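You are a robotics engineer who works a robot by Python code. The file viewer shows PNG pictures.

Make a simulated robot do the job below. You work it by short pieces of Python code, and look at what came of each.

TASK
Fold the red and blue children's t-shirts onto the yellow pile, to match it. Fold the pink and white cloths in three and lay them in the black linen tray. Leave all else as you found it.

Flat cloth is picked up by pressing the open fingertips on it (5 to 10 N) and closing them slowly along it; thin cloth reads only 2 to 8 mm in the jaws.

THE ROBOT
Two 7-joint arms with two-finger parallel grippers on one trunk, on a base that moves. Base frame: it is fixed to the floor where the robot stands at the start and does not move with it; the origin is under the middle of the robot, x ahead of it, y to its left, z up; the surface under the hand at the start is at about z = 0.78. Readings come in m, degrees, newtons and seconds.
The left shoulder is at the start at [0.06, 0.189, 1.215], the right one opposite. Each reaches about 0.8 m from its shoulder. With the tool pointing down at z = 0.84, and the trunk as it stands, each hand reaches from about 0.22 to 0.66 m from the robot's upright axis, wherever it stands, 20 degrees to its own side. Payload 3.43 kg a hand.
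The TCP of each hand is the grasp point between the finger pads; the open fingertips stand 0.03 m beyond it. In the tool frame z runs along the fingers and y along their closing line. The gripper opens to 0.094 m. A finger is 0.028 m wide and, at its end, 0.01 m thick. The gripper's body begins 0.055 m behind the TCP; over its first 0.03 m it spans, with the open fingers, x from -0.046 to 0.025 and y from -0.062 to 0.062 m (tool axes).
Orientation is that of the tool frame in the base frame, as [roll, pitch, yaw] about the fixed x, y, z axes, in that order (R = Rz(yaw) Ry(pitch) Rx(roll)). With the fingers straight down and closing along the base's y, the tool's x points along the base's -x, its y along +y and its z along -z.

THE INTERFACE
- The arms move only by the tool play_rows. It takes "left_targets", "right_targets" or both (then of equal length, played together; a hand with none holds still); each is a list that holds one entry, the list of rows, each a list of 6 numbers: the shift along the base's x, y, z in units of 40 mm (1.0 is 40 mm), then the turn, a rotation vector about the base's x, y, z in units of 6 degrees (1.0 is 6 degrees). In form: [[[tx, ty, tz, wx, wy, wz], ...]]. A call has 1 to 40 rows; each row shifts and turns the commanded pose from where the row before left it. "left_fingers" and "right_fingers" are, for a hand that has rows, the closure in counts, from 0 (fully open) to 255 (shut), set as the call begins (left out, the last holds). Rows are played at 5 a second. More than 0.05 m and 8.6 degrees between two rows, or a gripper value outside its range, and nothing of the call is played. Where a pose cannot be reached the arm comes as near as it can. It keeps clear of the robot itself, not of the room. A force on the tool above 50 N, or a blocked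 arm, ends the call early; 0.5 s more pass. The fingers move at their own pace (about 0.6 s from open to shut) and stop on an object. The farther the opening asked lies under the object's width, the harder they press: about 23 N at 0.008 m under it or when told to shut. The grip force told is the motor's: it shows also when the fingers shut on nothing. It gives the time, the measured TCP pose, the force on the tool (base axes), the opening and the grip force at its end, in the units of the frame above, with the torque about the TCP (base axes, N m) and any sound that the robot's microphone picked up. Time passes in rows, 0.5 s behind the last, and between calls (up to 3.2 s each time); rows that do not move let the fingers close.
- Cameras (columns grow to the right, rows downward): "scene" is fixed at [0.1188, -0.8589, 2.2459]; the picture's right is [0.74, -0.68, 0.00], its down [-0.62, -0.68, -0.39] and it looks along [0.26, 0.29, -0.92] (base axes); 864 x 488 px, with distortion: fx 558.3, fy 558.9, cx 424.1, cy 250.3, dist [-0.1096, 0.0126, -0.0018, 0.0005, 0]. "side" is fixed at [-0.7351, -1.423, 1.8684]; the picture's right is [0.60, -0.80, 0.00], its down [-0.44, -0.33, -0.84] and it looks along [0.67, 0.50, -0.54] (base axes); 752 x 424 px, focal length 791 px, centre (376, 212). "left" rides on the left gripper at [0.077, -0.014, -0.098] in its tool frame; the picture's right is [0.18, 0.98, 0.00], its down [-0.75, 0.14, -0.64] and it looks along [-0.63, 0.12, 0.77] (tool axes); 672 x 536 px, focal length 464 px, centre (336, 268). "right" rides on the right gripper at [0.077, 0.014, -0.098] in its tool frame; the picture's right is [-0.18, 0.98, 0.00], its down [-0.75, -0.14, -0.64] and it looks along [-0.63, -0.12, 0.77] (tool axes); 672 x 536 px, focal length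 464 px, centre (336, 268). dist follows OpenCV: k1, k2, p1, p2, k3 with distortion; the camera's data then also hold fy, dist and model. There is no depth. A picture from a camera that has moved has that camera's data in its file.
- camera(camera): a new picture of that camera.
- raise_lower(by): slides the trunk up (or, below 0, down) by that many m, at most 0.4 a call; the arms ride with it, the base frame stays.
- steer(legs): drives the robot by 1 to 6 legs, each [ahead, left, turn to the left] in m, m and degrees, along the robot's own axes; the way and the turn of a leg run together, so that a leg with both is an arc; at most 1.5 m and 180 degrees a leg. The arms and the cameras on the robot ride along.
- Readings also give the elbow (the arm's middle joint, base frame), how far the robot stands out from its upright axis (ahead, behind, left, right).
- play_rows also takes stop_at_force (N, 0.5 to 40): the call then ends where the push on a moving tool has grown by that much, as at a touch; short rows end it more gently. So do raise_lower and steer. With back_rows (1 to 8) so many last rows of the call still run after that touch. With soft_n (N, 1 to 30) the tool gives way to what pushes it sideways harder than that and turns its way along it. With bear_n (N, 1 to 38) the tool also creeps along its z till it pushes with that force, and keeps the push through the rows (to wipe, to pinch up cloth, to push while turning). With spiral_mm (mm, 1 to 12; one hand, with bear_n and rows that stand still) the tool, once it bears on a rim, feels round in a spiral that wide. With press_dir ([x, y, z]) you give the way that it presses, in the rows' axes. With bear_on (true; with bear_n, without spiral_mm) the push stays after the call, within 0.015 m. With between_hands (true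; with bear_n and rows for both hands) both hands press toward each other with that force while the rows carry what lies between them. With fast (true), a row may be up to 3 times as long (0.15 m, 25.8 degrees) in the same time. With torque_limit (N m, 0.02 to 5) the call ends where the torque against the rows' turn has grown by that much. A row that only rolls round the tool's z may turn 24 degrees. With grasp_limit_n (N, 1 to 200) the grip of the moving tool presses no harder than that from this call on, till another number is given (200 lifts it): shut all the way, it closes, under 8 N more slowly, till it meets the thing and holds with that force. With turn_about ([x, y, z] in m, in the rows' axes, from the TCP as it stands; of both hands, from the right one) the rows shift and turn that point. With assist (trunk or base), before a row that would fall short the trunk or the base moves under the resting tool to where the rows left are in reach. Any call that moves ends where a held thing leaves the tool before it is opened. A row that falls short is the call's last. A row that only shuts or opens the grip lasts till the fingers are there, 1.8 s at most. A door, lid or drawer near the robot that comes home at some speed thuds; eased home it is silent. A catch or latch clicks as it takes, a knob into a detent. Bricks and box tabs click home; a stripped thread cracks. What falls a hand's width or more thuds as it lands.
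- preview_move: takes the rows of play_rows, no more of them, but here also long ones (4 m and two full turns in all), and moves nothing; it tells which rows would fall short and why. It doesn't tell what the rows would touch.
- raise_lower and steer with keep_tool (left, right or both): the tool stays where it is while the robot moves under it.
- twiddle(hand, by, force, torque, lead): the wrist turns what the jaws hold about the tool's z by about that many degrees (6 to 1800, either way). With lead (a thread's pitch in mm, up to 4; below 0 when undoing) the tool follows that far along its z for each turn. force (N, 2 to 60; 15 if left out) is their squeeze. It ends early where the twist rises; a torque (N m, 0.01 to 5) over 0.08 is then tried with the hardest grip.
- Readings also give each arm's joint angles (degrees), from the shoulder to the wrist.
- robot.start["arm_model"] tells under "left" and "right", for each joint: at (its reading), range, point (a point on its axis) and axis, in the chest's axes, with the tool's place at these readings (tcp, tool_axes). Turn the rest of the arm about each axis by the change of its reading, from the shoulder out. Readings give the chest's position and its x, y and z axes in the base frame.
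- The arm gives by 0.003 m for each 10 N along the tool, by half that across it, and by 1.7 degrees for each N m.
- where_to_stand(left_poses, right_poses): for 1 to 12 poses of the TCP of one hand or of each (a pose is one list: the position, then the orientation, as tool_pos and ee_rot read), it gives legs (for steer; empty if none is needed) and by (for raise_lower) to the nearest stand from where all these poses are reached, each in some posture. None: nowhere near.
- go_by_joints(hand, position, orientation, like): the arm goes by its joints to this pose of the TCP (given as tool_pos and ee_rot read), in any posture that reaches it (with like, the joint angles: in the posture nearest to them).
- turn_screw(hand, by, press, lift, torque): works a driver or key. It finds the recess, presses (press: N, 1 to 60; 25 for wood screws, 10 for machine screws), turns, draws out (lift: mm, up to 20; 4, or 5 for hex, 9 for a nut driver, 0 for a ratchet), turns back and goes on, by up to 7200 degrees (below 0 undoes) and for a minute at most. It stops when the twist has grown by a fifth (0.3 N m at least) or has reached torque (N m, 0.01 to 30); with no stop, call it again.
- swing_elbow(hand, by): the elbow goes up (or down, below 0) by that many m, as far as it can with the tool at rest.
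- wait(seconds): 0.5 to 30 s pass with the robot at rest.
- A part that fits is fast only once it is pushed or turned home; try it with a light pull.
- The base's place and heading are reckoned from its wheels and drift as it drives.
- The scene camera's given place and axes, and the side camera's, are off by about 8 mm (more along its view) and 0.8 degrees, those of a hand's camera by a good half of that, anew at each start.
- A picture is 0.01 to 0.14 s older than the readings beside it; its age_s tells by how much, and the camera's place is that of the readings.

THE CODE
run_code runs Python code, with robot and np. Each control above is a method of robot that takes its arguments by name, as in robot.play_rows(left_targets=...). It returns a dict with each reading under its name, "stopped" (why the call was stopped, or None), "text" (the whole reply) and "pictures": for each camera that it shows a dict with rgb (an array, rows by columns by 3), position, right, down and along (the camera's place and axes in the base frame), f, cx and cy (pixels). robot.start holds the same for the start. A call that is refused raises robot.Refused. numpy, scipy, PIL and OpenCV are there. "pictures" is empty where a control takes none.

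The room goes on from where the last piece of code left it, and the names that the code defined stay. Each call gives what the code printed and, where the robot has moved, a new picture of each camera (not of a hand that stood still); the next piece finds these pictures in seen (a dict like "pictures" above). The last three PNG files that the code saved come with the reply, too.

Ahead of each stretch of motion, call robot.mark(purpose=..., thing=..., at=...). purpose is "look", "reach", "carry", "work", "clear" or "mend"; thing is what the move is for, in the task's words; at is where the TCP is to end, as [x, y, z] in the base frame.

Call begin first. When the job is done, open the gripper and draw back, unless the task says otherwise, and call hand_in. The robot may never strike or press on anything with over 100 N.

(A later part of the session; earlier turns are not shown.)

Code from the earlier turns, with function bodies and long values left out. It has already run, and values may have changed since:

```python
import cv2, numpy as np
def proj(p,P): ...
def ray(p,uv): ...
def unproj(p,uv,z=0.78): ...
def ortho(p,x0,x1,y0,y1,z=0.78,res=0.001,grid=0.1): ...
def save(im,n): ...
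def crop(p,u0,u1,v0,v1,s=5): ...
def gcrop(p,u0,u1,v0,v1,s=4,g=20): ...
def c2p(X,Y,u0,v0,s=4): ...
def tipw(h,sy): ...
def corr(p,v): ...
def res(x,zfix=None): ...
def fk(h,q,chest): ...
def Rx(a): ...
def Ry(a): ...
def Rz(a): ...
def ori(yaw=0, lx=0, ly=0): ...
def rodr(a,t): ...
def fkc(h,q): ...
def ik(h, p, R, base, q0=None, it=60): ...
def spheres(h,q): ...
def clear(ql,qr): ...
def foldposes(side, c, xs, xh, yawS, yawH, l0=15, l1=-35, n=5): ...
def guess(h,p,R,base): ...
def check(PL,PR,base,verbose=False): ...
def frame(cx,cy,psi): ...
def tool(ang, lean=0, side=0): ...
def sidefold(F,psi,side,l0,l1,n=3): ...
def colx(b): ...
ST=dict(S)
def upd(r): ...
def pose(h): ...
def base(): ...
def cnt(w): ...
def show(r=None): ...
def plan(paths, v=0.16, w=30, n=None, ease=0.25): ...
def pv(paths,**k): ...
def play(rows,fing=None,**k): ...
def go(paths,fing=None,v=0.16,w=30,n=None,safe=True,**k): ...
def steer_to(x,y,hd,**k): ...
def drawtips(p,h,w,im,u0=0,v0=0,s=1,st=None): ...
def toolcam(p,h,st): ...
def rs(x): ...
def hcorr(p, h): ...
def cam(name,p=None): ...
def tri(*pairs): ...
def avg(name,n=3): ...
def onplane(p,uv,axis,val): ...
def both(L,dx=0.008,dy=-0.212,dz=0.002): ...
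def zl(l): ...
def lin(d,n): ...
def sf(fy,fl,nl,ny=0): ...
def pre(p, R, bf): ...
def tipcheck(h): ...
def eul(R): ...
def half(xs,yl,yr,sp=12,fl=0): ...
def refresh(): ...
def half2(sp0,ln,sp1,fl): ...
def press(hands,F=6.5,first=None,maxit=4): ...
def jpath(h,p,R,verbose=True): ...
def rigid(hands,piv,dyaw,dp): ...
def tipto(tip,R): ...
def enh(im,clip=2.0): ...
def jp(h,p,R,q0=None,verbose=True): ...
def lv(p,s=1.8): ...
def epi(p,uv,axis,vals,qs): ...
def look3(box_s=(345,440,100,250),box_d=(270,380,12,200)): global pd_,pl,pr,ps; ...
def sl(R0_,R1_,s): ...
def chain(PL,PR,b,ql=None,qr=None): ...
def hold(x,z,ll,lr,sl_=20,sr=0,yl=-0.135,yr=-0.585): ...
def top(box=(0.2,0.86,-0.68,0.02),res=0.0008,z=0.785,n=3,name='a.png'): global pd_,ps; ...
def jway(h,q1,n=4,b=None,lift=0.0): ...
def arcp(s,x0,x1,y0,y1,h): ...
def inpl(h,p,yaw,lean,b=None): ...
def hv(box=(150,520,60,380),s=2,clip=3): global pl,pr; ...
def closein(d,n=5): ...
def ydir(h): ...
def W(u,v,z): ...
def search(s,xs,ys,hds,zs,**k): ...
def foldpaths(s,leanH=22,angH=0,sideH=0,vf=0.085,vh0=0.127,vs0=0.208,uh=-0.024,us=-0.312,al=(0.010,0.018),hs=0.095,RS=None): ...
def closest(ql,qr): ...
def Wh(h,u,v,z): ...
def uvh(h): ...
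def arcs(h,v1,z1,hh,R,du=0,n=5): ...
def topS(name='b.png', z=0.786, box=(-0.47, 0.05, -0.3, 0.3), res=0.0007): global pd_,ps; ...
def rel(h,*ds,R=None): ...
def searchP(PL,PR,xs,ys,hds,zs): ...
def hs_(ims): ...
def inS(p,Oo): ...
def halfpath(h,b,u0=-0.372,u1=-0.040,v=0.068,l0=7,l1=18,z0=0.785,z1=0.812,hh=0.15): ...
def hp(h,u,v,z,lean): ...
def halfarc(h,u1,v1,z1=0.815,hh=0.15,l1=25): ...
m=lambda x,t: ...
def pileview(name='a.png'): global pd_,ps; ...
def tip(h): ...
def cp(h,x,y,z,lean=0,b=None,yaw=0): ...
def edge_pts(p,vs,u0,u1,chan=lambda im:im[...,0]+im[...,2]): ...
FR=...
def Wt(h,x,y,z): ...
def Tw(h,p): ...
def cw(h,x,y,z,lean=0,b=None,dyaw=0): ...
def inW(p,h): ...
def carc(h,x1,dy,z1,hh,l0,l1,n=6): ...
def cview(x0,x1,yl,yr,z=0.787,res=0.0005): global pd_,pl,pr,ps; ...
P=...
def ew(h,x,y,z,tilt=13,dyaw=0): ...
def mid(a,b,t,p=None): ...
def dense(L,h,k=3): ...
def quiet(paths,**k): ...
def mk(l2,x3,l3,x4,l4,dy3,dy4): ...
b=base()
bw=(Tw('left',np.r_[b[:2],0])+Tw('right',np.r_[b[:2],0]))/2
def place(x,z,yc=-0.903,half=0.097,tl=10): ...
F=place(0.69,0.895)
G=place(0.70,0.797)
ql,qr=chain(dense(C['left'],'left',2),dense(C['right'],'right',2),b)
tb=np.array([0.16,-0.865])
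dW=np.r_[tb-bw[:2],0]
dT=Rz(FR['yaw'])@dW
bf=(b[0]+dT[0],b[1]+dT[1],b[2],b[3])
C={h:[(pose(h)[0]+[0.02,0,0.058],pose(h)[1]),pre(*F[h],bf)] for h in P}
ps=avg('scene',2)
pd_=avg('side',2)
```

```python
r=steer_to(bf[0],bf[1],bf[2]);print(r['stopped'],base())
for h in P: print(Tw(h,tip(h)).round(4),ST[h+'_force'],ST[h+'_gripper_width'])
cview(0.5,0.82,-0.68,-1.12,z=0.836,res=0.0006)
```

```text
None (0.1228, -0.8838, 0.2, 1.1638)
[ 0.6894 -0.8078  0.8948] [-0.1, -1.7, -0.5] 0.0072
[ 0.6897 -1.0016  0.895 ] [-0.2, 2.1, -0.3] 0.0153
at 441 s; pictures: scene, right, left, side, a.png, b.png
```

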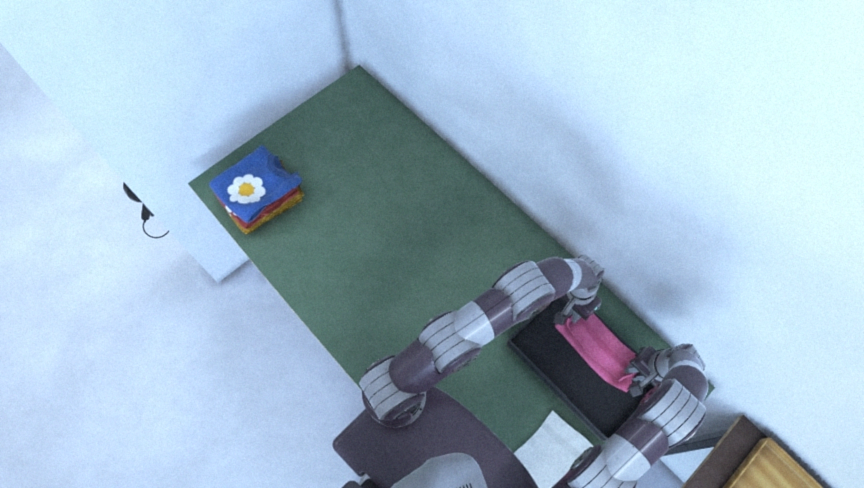

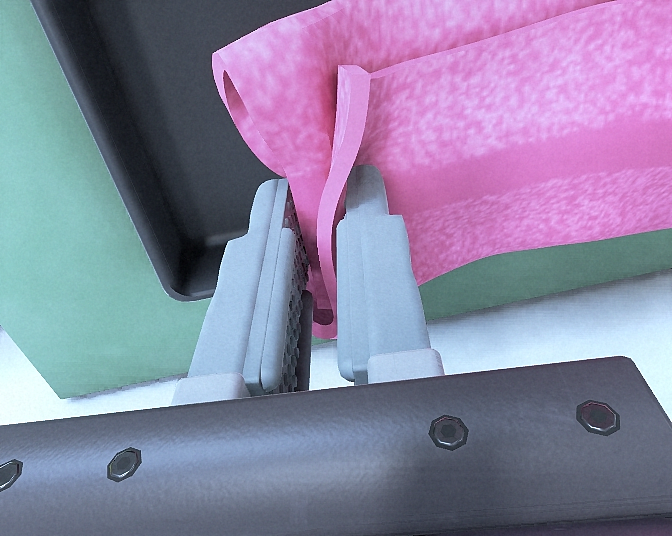

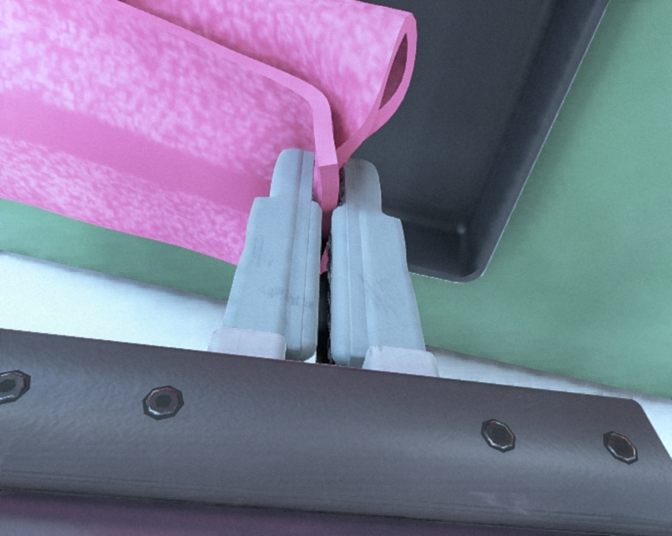

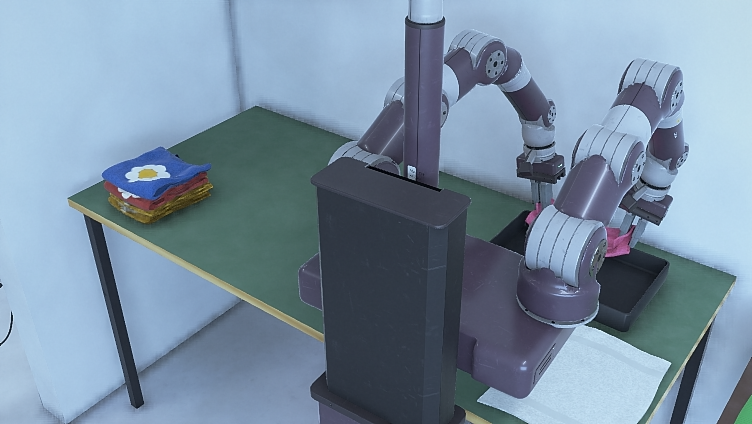

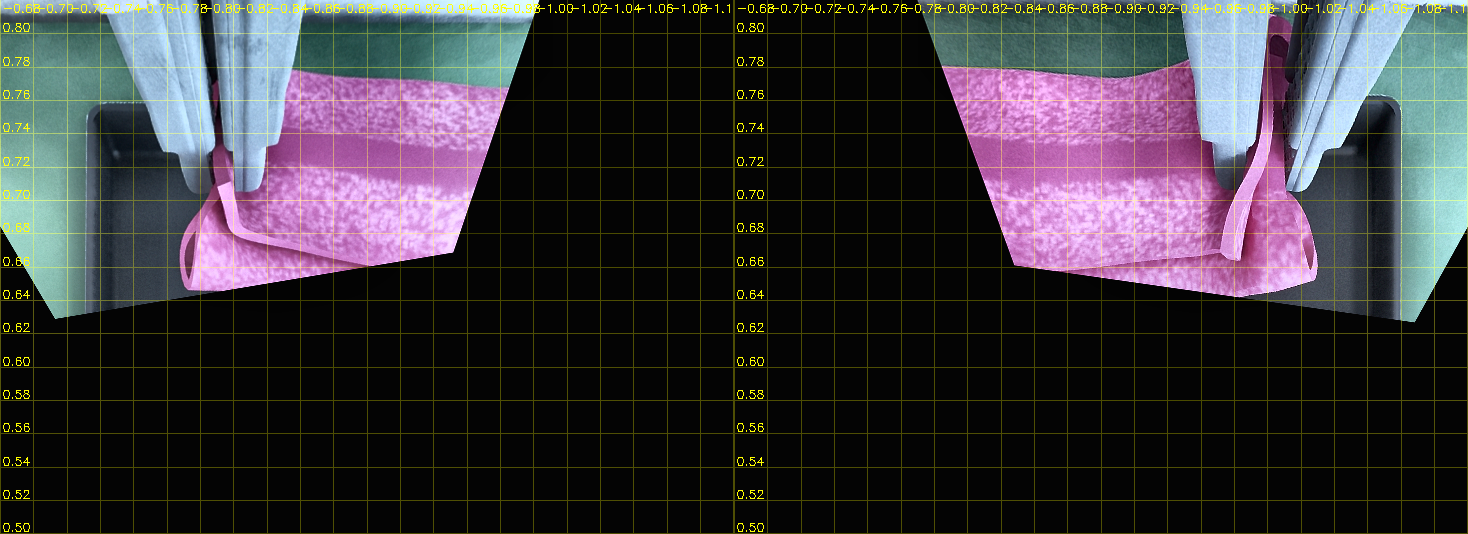

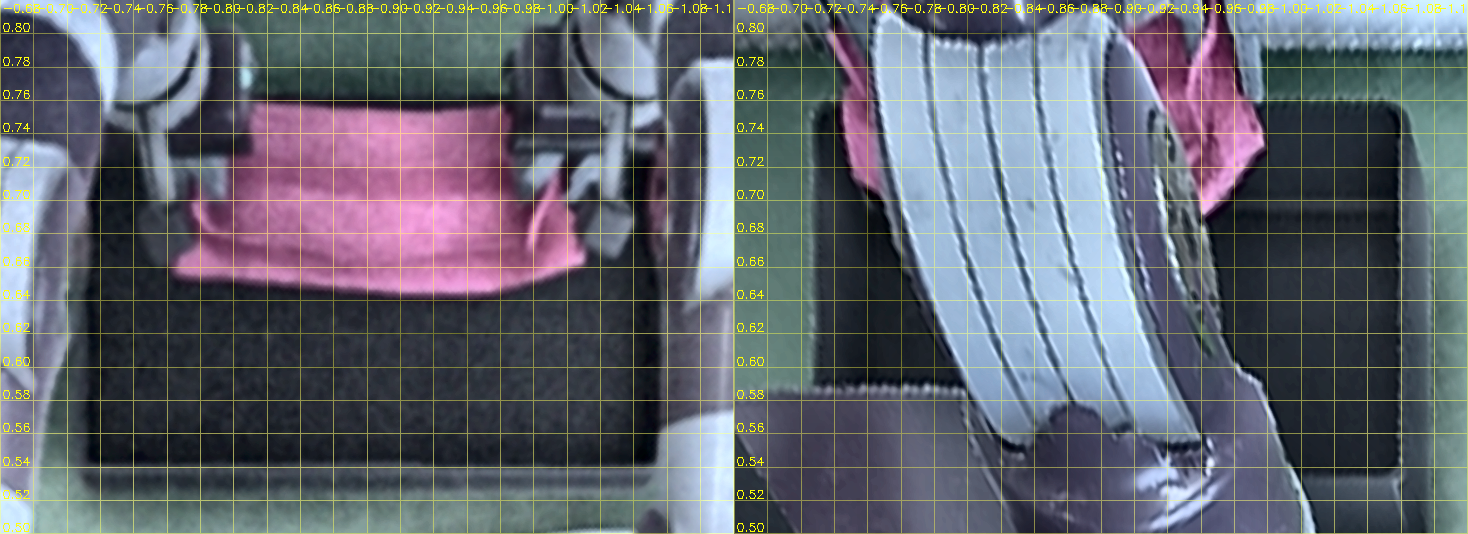

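```python
yc=-0.9065
D={'left':[ew('left',0.695,yc+0.097,0.86,10,-2),ew('left',0.699,yc+0.097,0.825,10,-2),ew('left',0.702,yc+0.098,0.797,10,-2)],
   'right':[ew('right',0.699,yc-0.097,0.862,10,4),ew('right',0.703,yc-0.097,0.828,10,4),ew('right',0.706,yc-0.098,0.800,10,4)]}
robot.mark(purpose='carry',thing='pink cloth',at=list(map(float,D['left'][-1][0])))
go(D,v=0.06)
for h in P: print(Tw(h,tip(h)).round(4),ST[h+'_force'],ST[h+'_gripper_width'])
cview(0.5,0.82,-0.68,-1.12,z=0.795,res=0.0006)
```

```text
[ 0.7022 -0.8089  0.797 ] [-0.5, -2.4, 0.6] 0.0072
[ 0.7058 -1.0041  0.7996] [-0.1, 2.8, 0.9] 0.0153
at 443 s; pictures: scene, right, left, side, a.png, b.png
```

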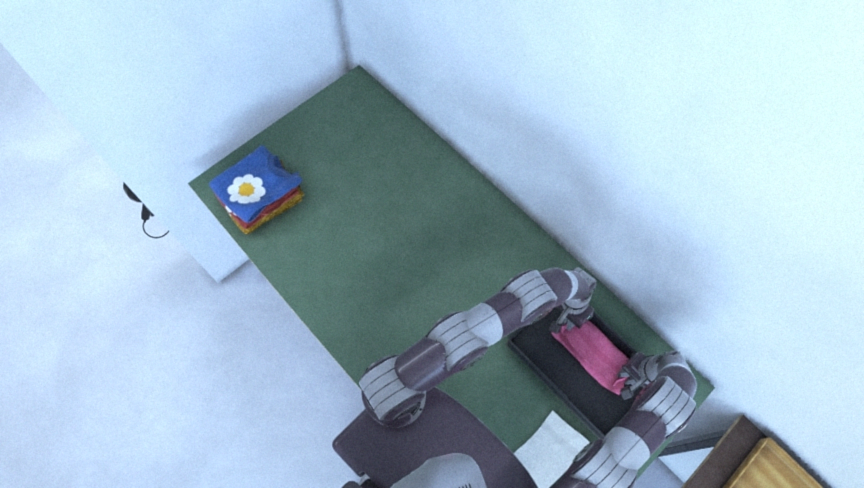

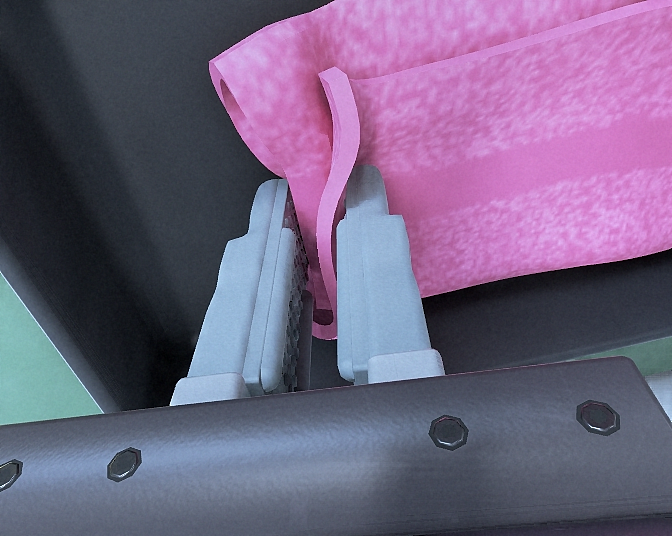

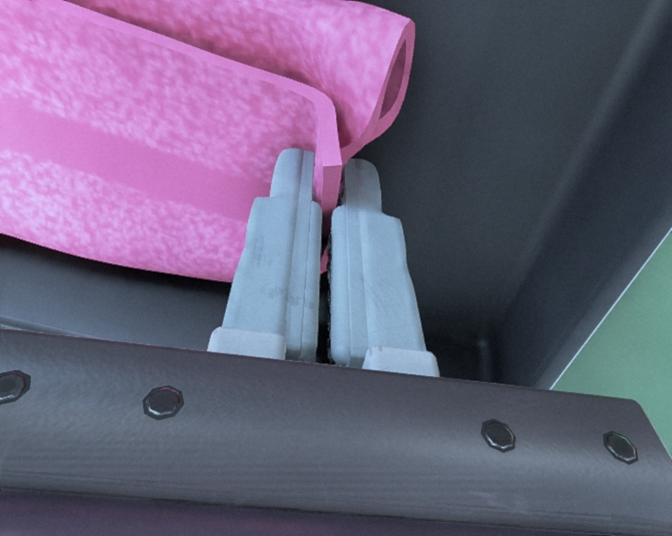

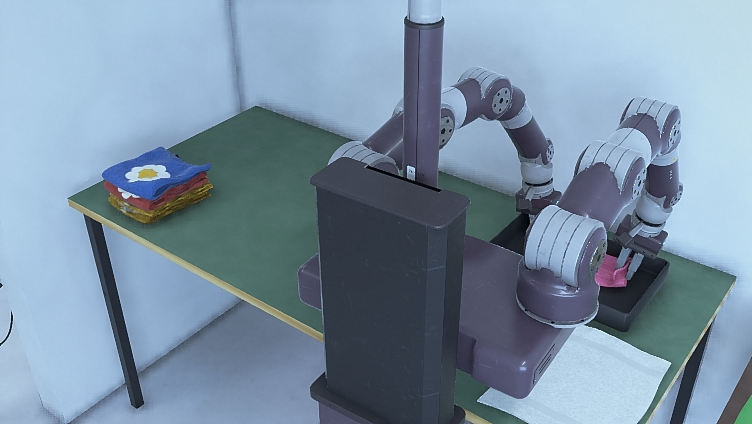

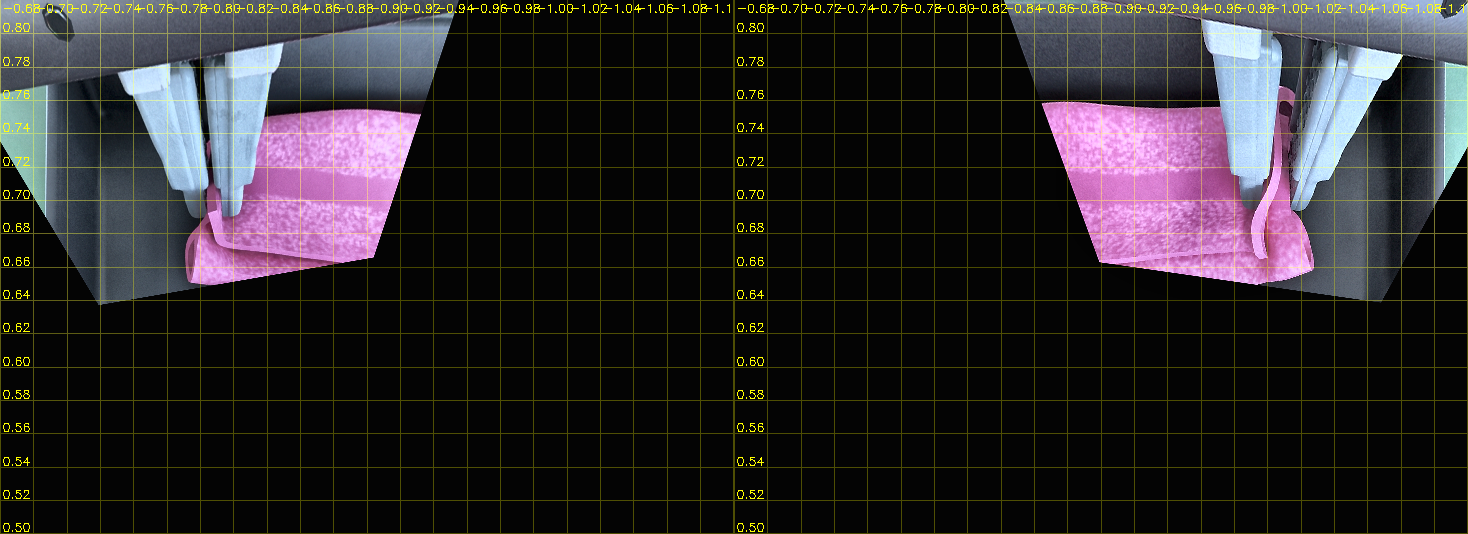

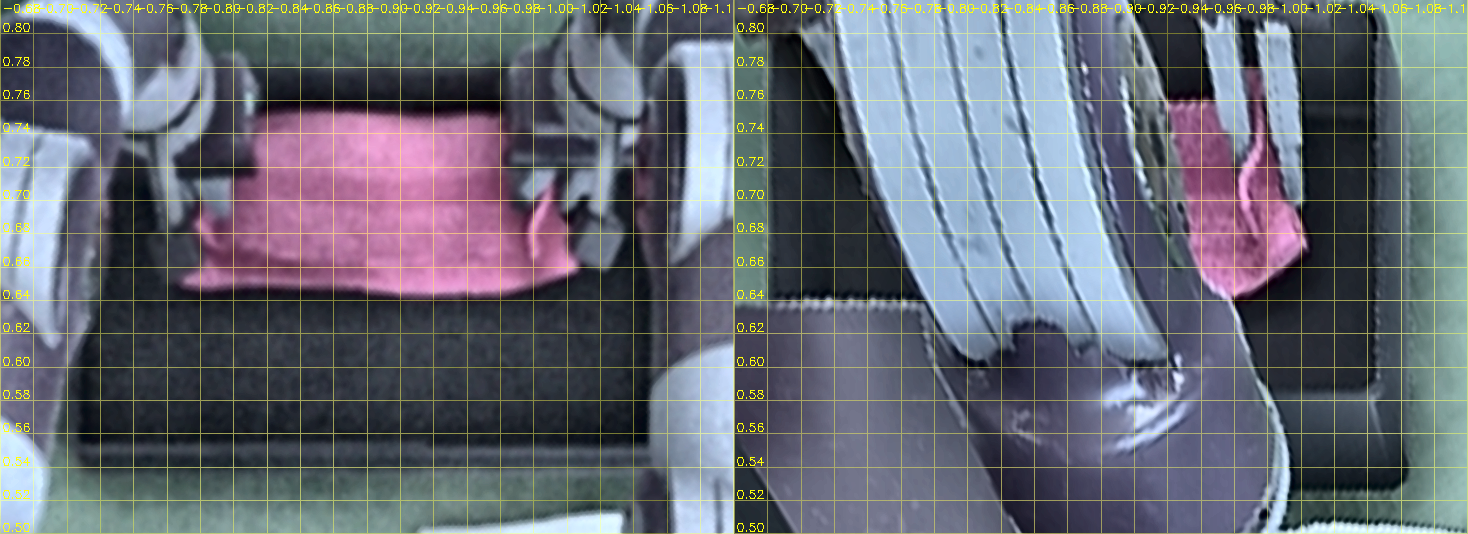

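```python
U={'left':[ew('left',0.702,-0.796,0.803,7,-2),ew('left',0.702,-0.783,0.808,4,-2),ew('left',0.70,-0.783,0.835,3,-2),ew('left',0.685,-0.785,0.875,2,-2)],
   'right':[ew('right',0.706,-1.017,0.806,7,4),ew('right',0.706,-1.030,0.811,4,4),ew('right',0.704,-1.030,0.838,3,4),ew('right',0.689,-1.028,0.878,2,4)]}
robot.mark(purpose='clear',thing='pink cloth',at=list(map(float,U['left'][-1][0])))
go(U,{'left':cnt(0.028),'right':cnt(0.03)},v=0.06,w=20)
for h in P: print(Tw(h,tip(h)).round(4),ST[h+'_force'],ST[h+'_gripper_width'])
cview(0.5,0.82,-0.68,-1.12,z=0.795,res=0.0006)
```

```text
[ 0.6853 -0.7846  0.8747] [0.2, -0.5, 0.0] 0.0282
[ 0.6892 -1.0284  0.8778] [-0.2, 0.5, 0.1] 0.0303
at 446 s; pictures: scene, right, left, side, a.png, b.png
```

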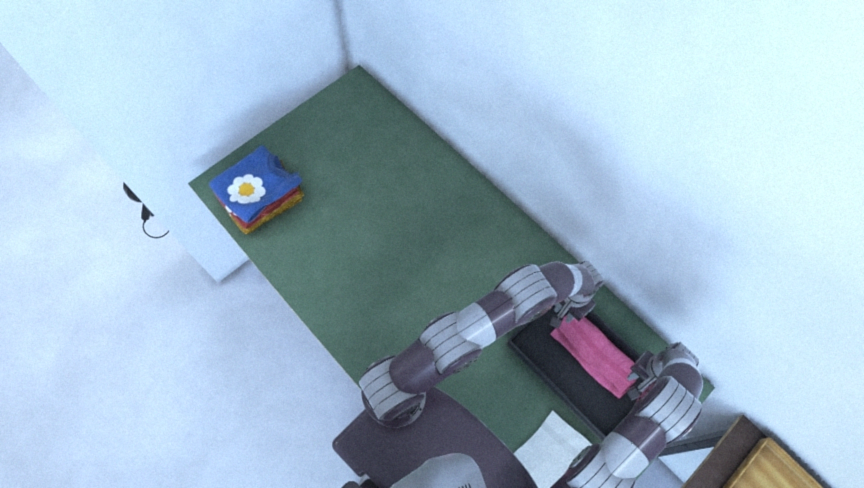

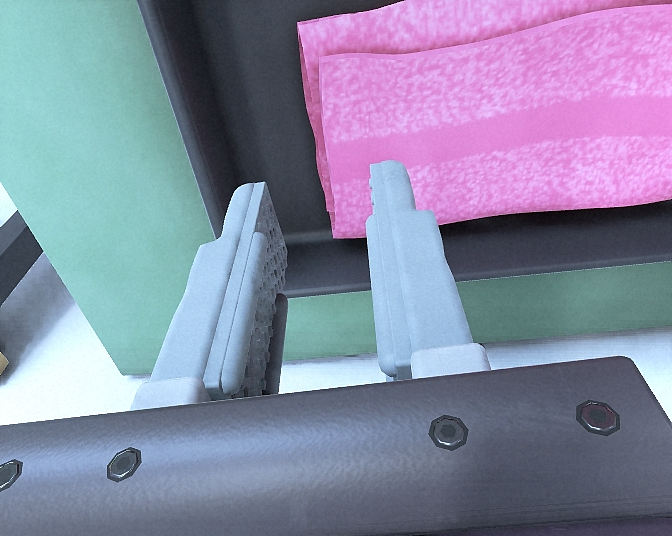

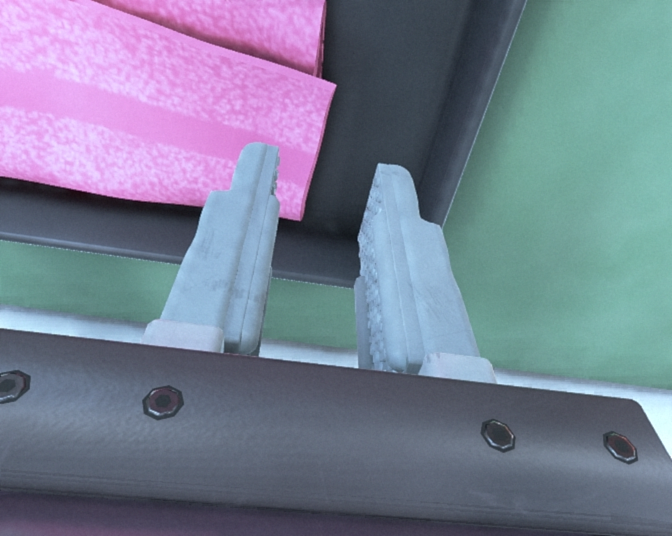

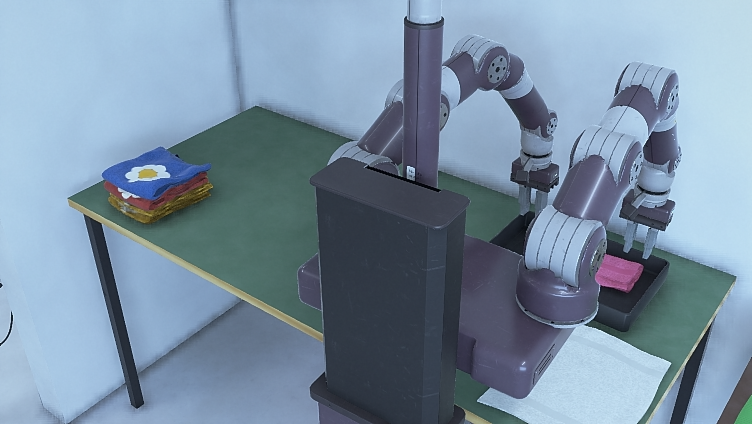

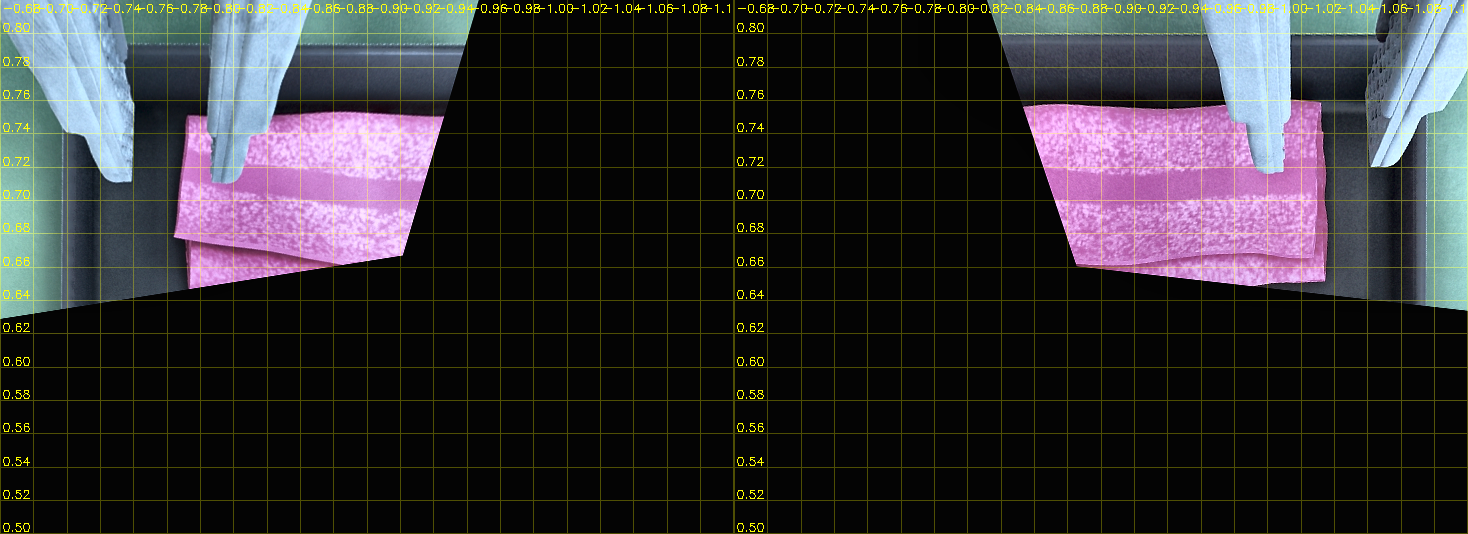

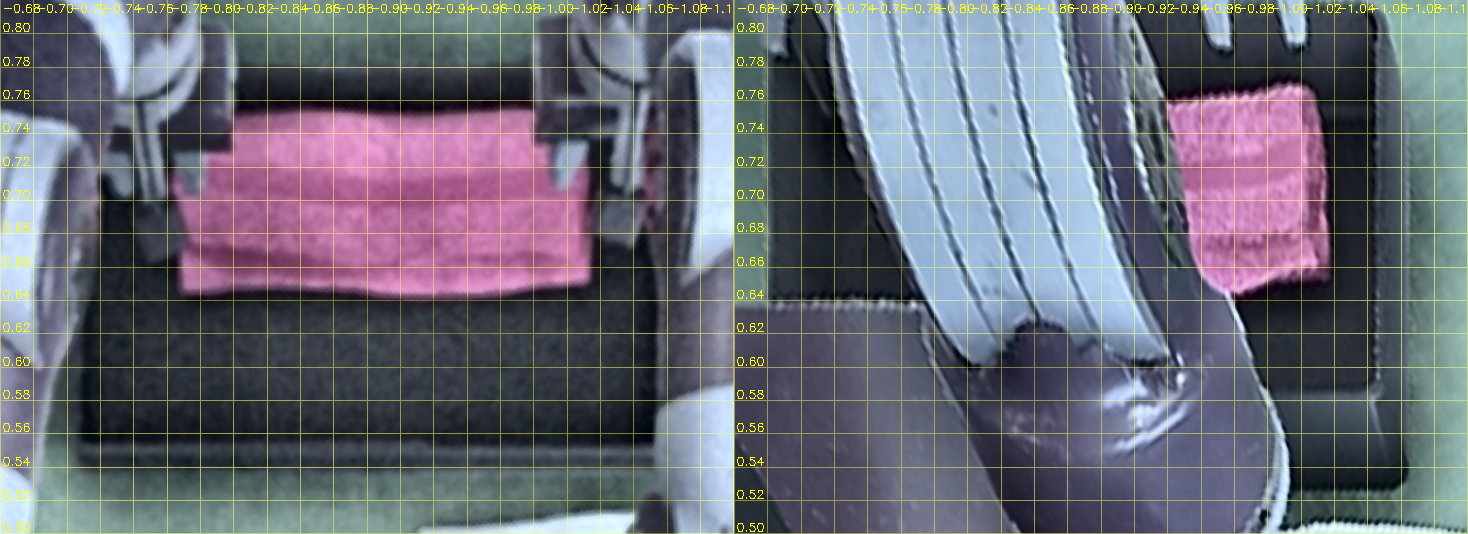

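```python
b=base();bw=(Tw('left',np.r_[b[:2],0])+Tw('right',np.r_[b[:2],0]))/2;print('true base',bw,b)
def told_base(x,y,hd,z=None):
    p=(Wt('left',x,y,0)+Wt('right',x,y,0))/2;return (float(p[0]),float(p[1]),hd+FR['yaw'],z or base()[3])
for cz in(1.164,1.22):
    bf=told_base(-0.07,-1.06,0,cz);print(bf)
    Lp=[(0.215,0.85,0),(0.215,0.785,4),(0.25,0.85,-12),(0.30,0.875,-20),(0.36,0.81,-25),(0.45,0.82,-4),(0.49,0.785,-4),(0.40,0.86,15),(0.33,0.81,32)]
    PL=[cw('left',x,-0.953,z,l,bf) for x,z,l in Lp];PR=[cw('right',x,-1.171,z,l,bf) for x,z,l in Lp]
    _=chain(PL,PR,bf,guess('left',*PL[0],bf),guess('right',*PR[0],bf))
```

```text
true base [ 0.15638358 -0.86633997  0.        ] (0.1228, -0.8837, 0.2, 1.1638)
(-0.11340871492876219, -1.065246623579479, -3.0, 1.164)
[ 0.173 -0.973  0.88 ] [-20.  20.  43. 119.   0.  -1. -70.] 0.0001 | [ 0.169 -1.191  0.88 ] [-19.  20.  43. 118.   0.  -1. -72.] 0.0002 [0.106 0.066]
[ 0.171 -0.972  0.815] [-20.  31.  51. 111.   0. -16. -70.] 0.0001 | [ 0.167 -1.192  0.815] [-19.  31.  50. 110.  -0. -15. -71.] 0.0001 [0.095 0.079]
[ 0.214 -0.977  0.879] [-18.  30.  34. 106.   0.  22. -72.] 0.0002 | [ 0.21  -1.192  0.879] [-16.  31.  33. 105.   0.  23. -74.] 0.0002 [0.099 0.125]
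[ 0.268 -0.981  0.903] [-15.  39.  24.  93.   0.  44. -75.] 0.0003 | [ 0.264 -1.194  0.903] [-14.  40.  24.  92.   0.  45. -76.] 0.0003 [0.089 0.191]
[ 0.33  -0.984  0.837] [-13.  76. -12.  88.   0.  53. -77.] 0.0034 | [ 0.326 -1.197  0.837] [-12.  76. -12.  87.   0.  53. -78.] 0.0058 [0.089 0.261]
[ 0.41  -0.986  0.85 ] [-10.  73. -14.  88.  -0.  37. -80.] 0.0002 | [ 0.406 -1.203  0.85 ] [ -9.  74. -14.  86.   0.  38. -81.] 0.0002 [0.116 0.288]
[ 0.45  -0.988  0.815] [ -9.  85. -16.  70.  -0.  45. -81.] 0.0 | [ 0.446 -1.205  0.815] [ -9.  86. -16.  67.   0.  46. -81.] 0.0 [0.116 0.303]
[ 0.35  -0.981  0.889] [-11.  53.  -7. 122.   1.  -3. -80.] 0.0001 | [ 0.346 -1.202  0.889] [-11.  54.  -8. 121.   1.  -2. -80.] 0.0003 [0.129 0.219]
[ 0.273 -0.975  0.835] [-14.  61.   7. 136.   0. -55. -76.] 0.0 | [ 0.268 -1.2    0.835] [-13.  61.   6. 135.  -0. -54. -77.] 0.0 [0.126 0.09 ]
(-0.11340871492876219, -1.065246623579479, -3.0, 1.22)
[ 0.173 -0.973  0.88 ] [-20.  31.  46. 111.   0.  -9. -70.] 0.0 | [ 0.169 -1.191  0.88 ] [-19.  31.  46. 111.  -0.  -8. -71.] 0.0 [0.091 0.08 ]
[ 0.171 -0.972  0.815] [-20.  43.  52. 101.   0. -20. -70.] 0.0001 | [ 0.167 -1.192  0.815] [-19.  43.  51. 101.  -0. -19. -71.] 0.0001 [0.086 0.081]
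[ 0.214 -0.977  0.879] [-18.  40.  36. 100.  -0.  16. -72.] 0.0002 | [ 0.21  -1.192  0.879] [-16.  41.  35.  99.   0.  17. -74.] 0.0001 [0.088 0.133]
[ 0.268 -0.981  0.903] [-15.  47.  26.  88.   0.  39. -75.] 0.0 | [ 0.264 -1.194  0.903] [-14.  48.  26.  86.   0.  40. -76.] 0.0 [0.088 0.193]
[ 0.33  -0.984  0.837] [-13.  79.   1.  72.   0.  53. -77.] 0.0003 | [ 0.326 -1.197  0.837] [-12.  86. -12.  78.   0.  53. -78.] 0.002 [0.087 0.275]
[ 0.41  -0.986  0.85 ] [-10.  74.   1.  74.  -0.  34. -80.] 0.0002 | [ 0.406 -1.203  0.85 ] [ -9.  82. -13.  80.   0.  35. -81.] 0.0002 [0.116 0.282]
[ 0.45  -0.988  0.815] [ -9.  89.  -4.  55.  -0.  44. -81.] 0.0 | [ 0.446 -1.205  0.815] [ -9.  96. -16.  58.   0.  46. -81.] 0.0001 [0.116 0.3  ]
[ 0.35  -0.981  0.889] [-11.  52.  14. 106.   1.  -7. -79.] 0.0003 | [ 0.346 -1.202  0.889] [-11.  63.  -7. 116.  -0.  -8. -79.] 0.0002 [0.129 0.214]
[ 0.273 -0.975  0.835] [-14.  58.  31. 114.   0. -54. -76.] 0.0 | [ 0.268 -1.2    0.835] [-13.  72.   6. 127.  -0. -57. -77.] 0.0 [0.125 0.091]
at 446 s; pictures: none, as the robot has not moved
```

```python
def legs_to(pts):
    b=base();cur=np.array(b[:3]);L=[]
    for x,y,hd in pts:
        d=np.array([x-cur[0],y-cur[1],0]);dt=hd-cur[2];th=np.radians(dt);loc=Rz(cur[2]+dt/2).T@d
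        if abs(th)>1e-4: loc*=(th/2)/np.sin(th/2)
        L.append([float(loc[0]),float(loc[1]),float(dt)]);cur=np.array([x,y,hd])
    return L
b1=told_base(-0.07,-0.895,0);bf=told_base(-0.072,-1.05,0)
L=legs_to([b1[:3],bf[:3]]);print(L)
robot.mark(purpose='reach',thing='white cloth',at=list(map(float,cw('left',0.215,-0.953,0.785,4,bf)[0])))
r=upd(robot.steer(legs=L));print(r['stopped'],base())
for h in P: print(Tw(h,tip(h)).round(4),ST[h+'_force'])
cview(0.16,0.66,-0.88,-1.28,z=0.785,res=0.0006)
```

```text
[[-0.2271250726911217, -0.022330756697337473, -3.2], [-0.0020000000000000074, -0.15500000000000014, 0.0]]
None (-0.1179, -1.0539, -2.9, 1.1637)
[ 0.4545 -0.9984  0.8749] [0.2, -0.8, -0.1]
[ 0.4458 -1.2427  0.8778] [0.1, 0.5, 0.1]
at 449 s; pictures: scene, right, left, side, a.png, b.png
```

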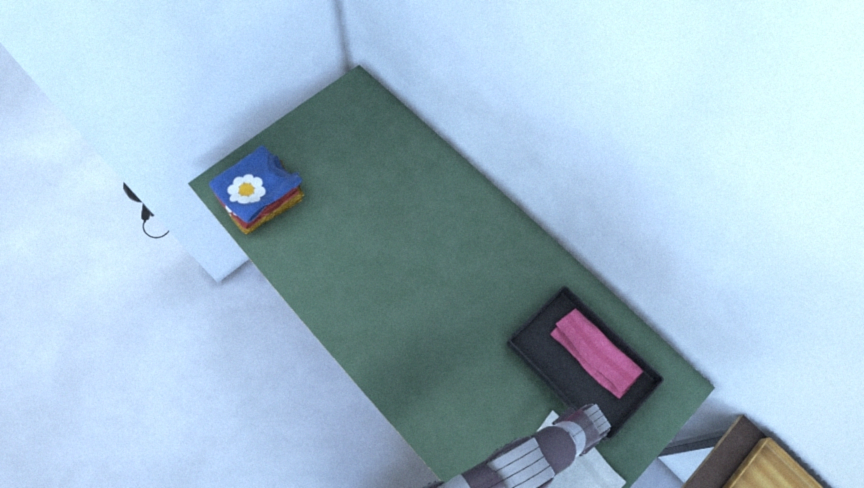

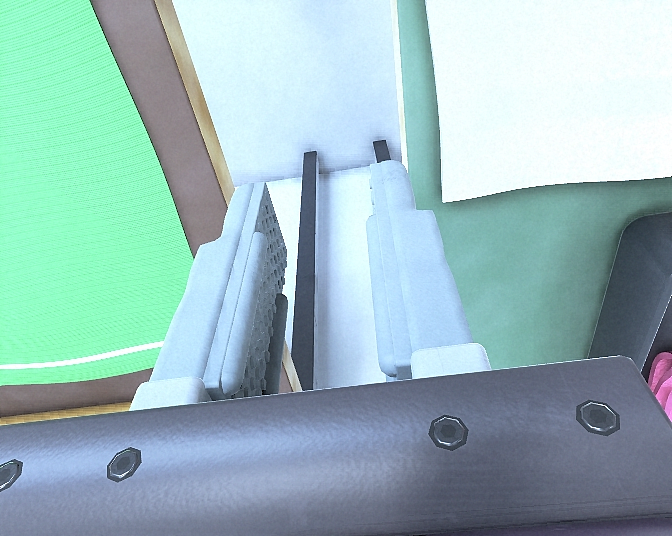

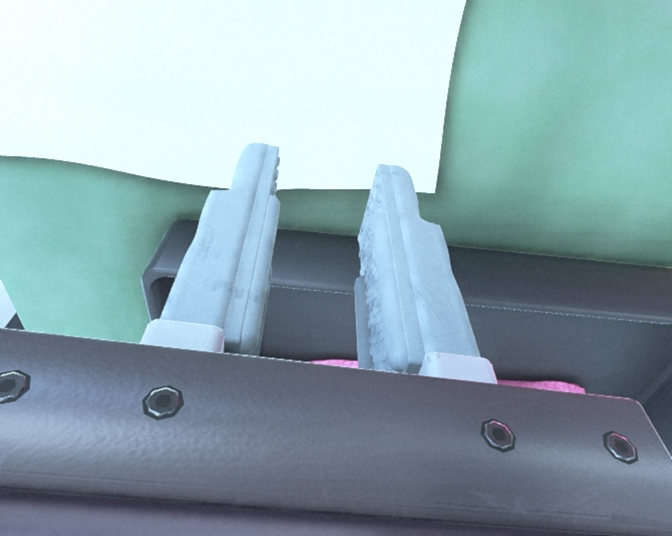

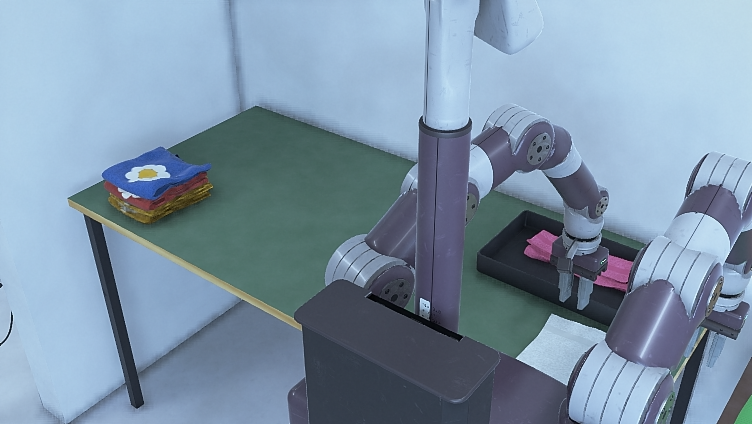

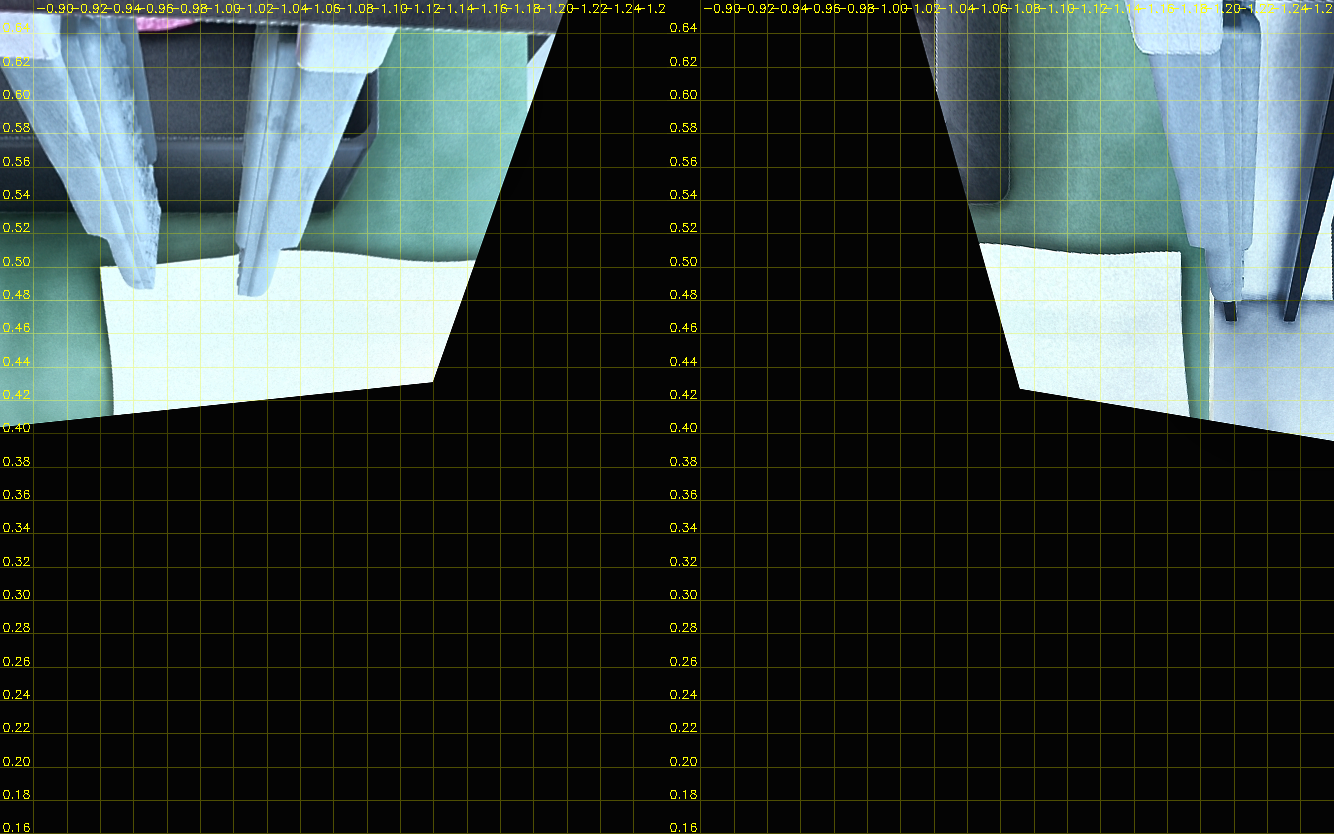

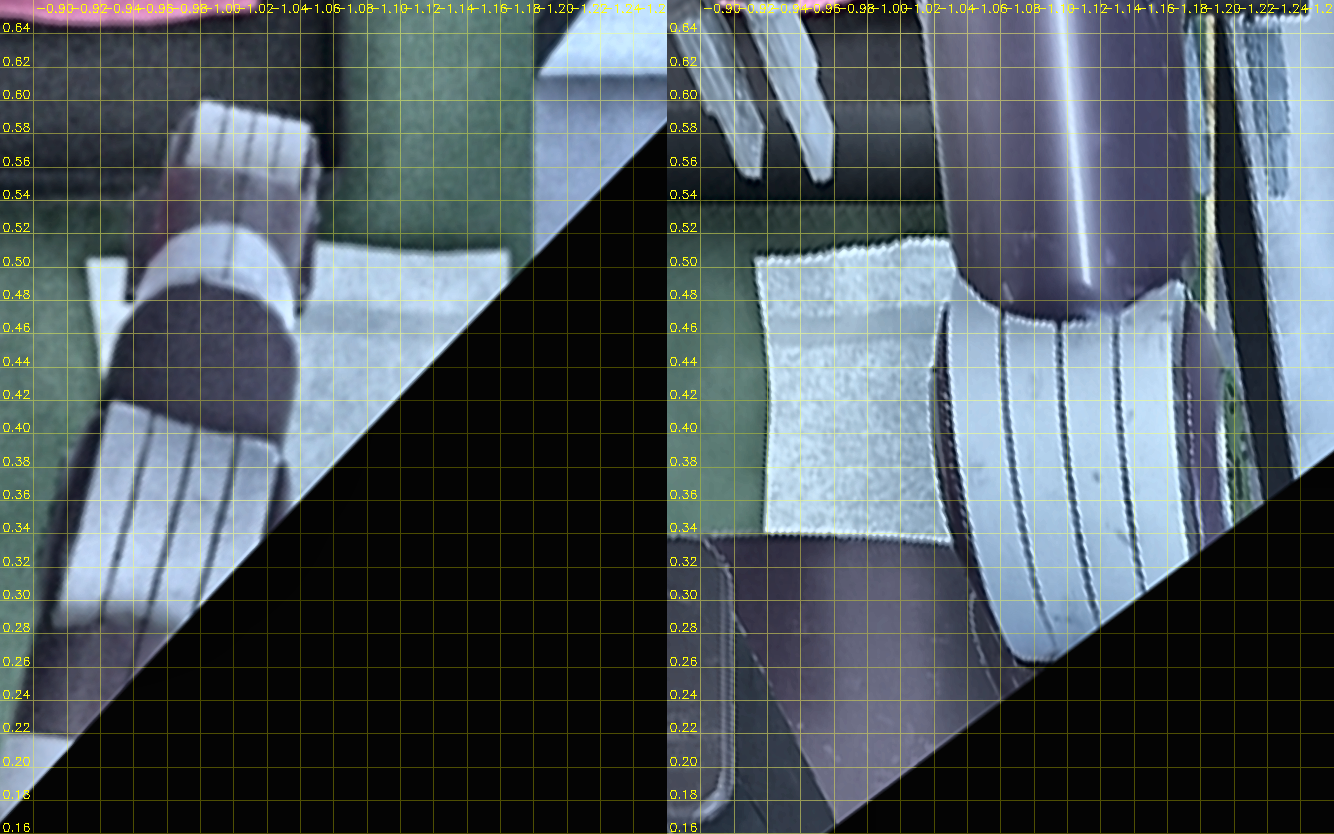

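```python
H={'left':[cw('left',0.36,-0.975,0.875,-2,dyaw=50),cw('left',0.27,-0.96,0.86,-4),cw('left',0.212,-0.959,0.83,4)],
   'right':[cw('right',0.36,-1.20,0.875,-2,dyaw=-50),cw('right',0.27,-1.175,0.86,-4),cw('right',0.216,-1.172,0.83,4)]}
_=chain(dense(H['left'],'left',2),dense(H['right'],'right',2),base())
print(quiet(H,v=0.14,w=45))
```

```text
[ 0.364 -1.016  0.905] [-16.  48.  11.  89.   2.  33.  -8.] 0.0 | [ 0.355 -1.252  0.906] [ -2.  50.   4.  98.   2.  30. -20.] 0.0 [0.085 0.235]
[ 0.318 -1.003  0.905] [-17.  41.  15.  99.   0.  26. -23.] 0.0 | [ 0.313 -1.228  0.905] [ -5.  45.   7. 106.   0.  24. -35.] 0.0 [0.077 0.203]
[ 0.274 -0.993  0.897] [-18.  37.  19. 107.   0.  20. -47.] 0.0003 | [ 0.27  -1.213  0.897] [ -8.  41.  11. 114.   0.  17. -57.] 0.0002 [0.09  0.185]
[ 0.23  -0.984  0.89 ] [-20.  34.  23. 114.  -0.  13. -70.] 0.0002 | [ 0.226 -1.198  0.89 ] [-12.  38.  14. 121.   0.  11. -78.] 0.0001 [0.111 0.134]
[ 0.199 -0.981  0.875] [-21.  30.  31. 118.   4.   1. -72.] 0.0003 | [ 0.197 -1.195  0.875] [-13.  37.  19. 126.  -2.  -2. -74.] 0.0003 [0.105 0.098]
[ 0.168 -0.978  0.86 ] [-24.  27.  39. 121.   0. -12. -66.] 0.0002 | [ 0.168 -1.193  0.86 ] [-15.  37.  24. 131.  -0. -16. -74.] 0.0001 [0.095 0.063]
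(16, 'every row is in reach')
at 449 s; pictures: scene, side
```

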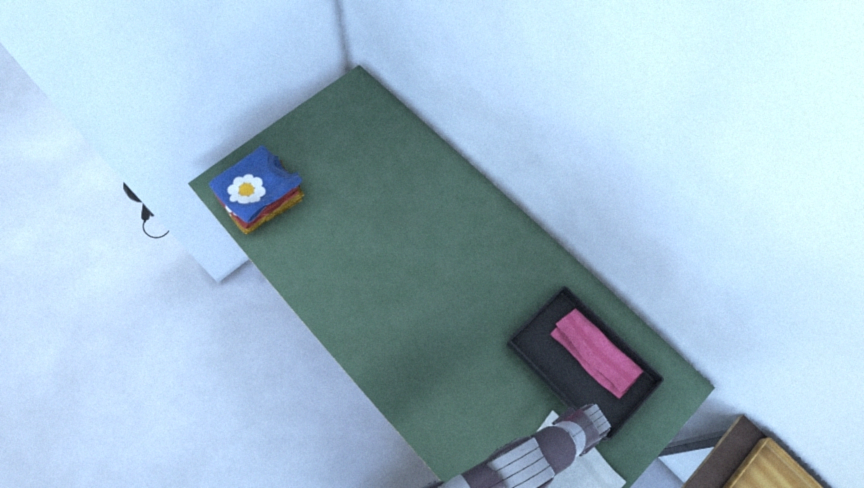

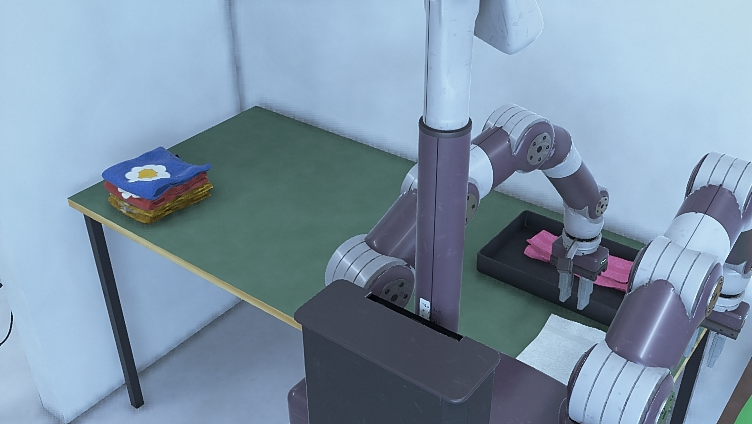

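```python
go(H,{'left':cnt(0.032),'right':cnt(0.032)},v=0.14,w=45)
print(ST['left_joint angles'],ST['right_joint angles'])
pl=cam('left');pr=cam('right')
save(hs_([ortho(inW(pl,'left'),0.15,0.37,-1.1,-0.9,0.784,0.0003,0.02),ortho(inW(pr,'right'),0.15,0.37,-1.23,-1.03,0.784,0.0003,0.02)]),'a.png')
```

```text
[-23.2, 4.9, 68.6, 102.7, -1.0, -0.3, -66.1] [-16.1, 34.0, 28.0, 129.2, 0.0, -15.4, -73.7]
at 454 s; pictures: scene, right, left, side, a.png
```

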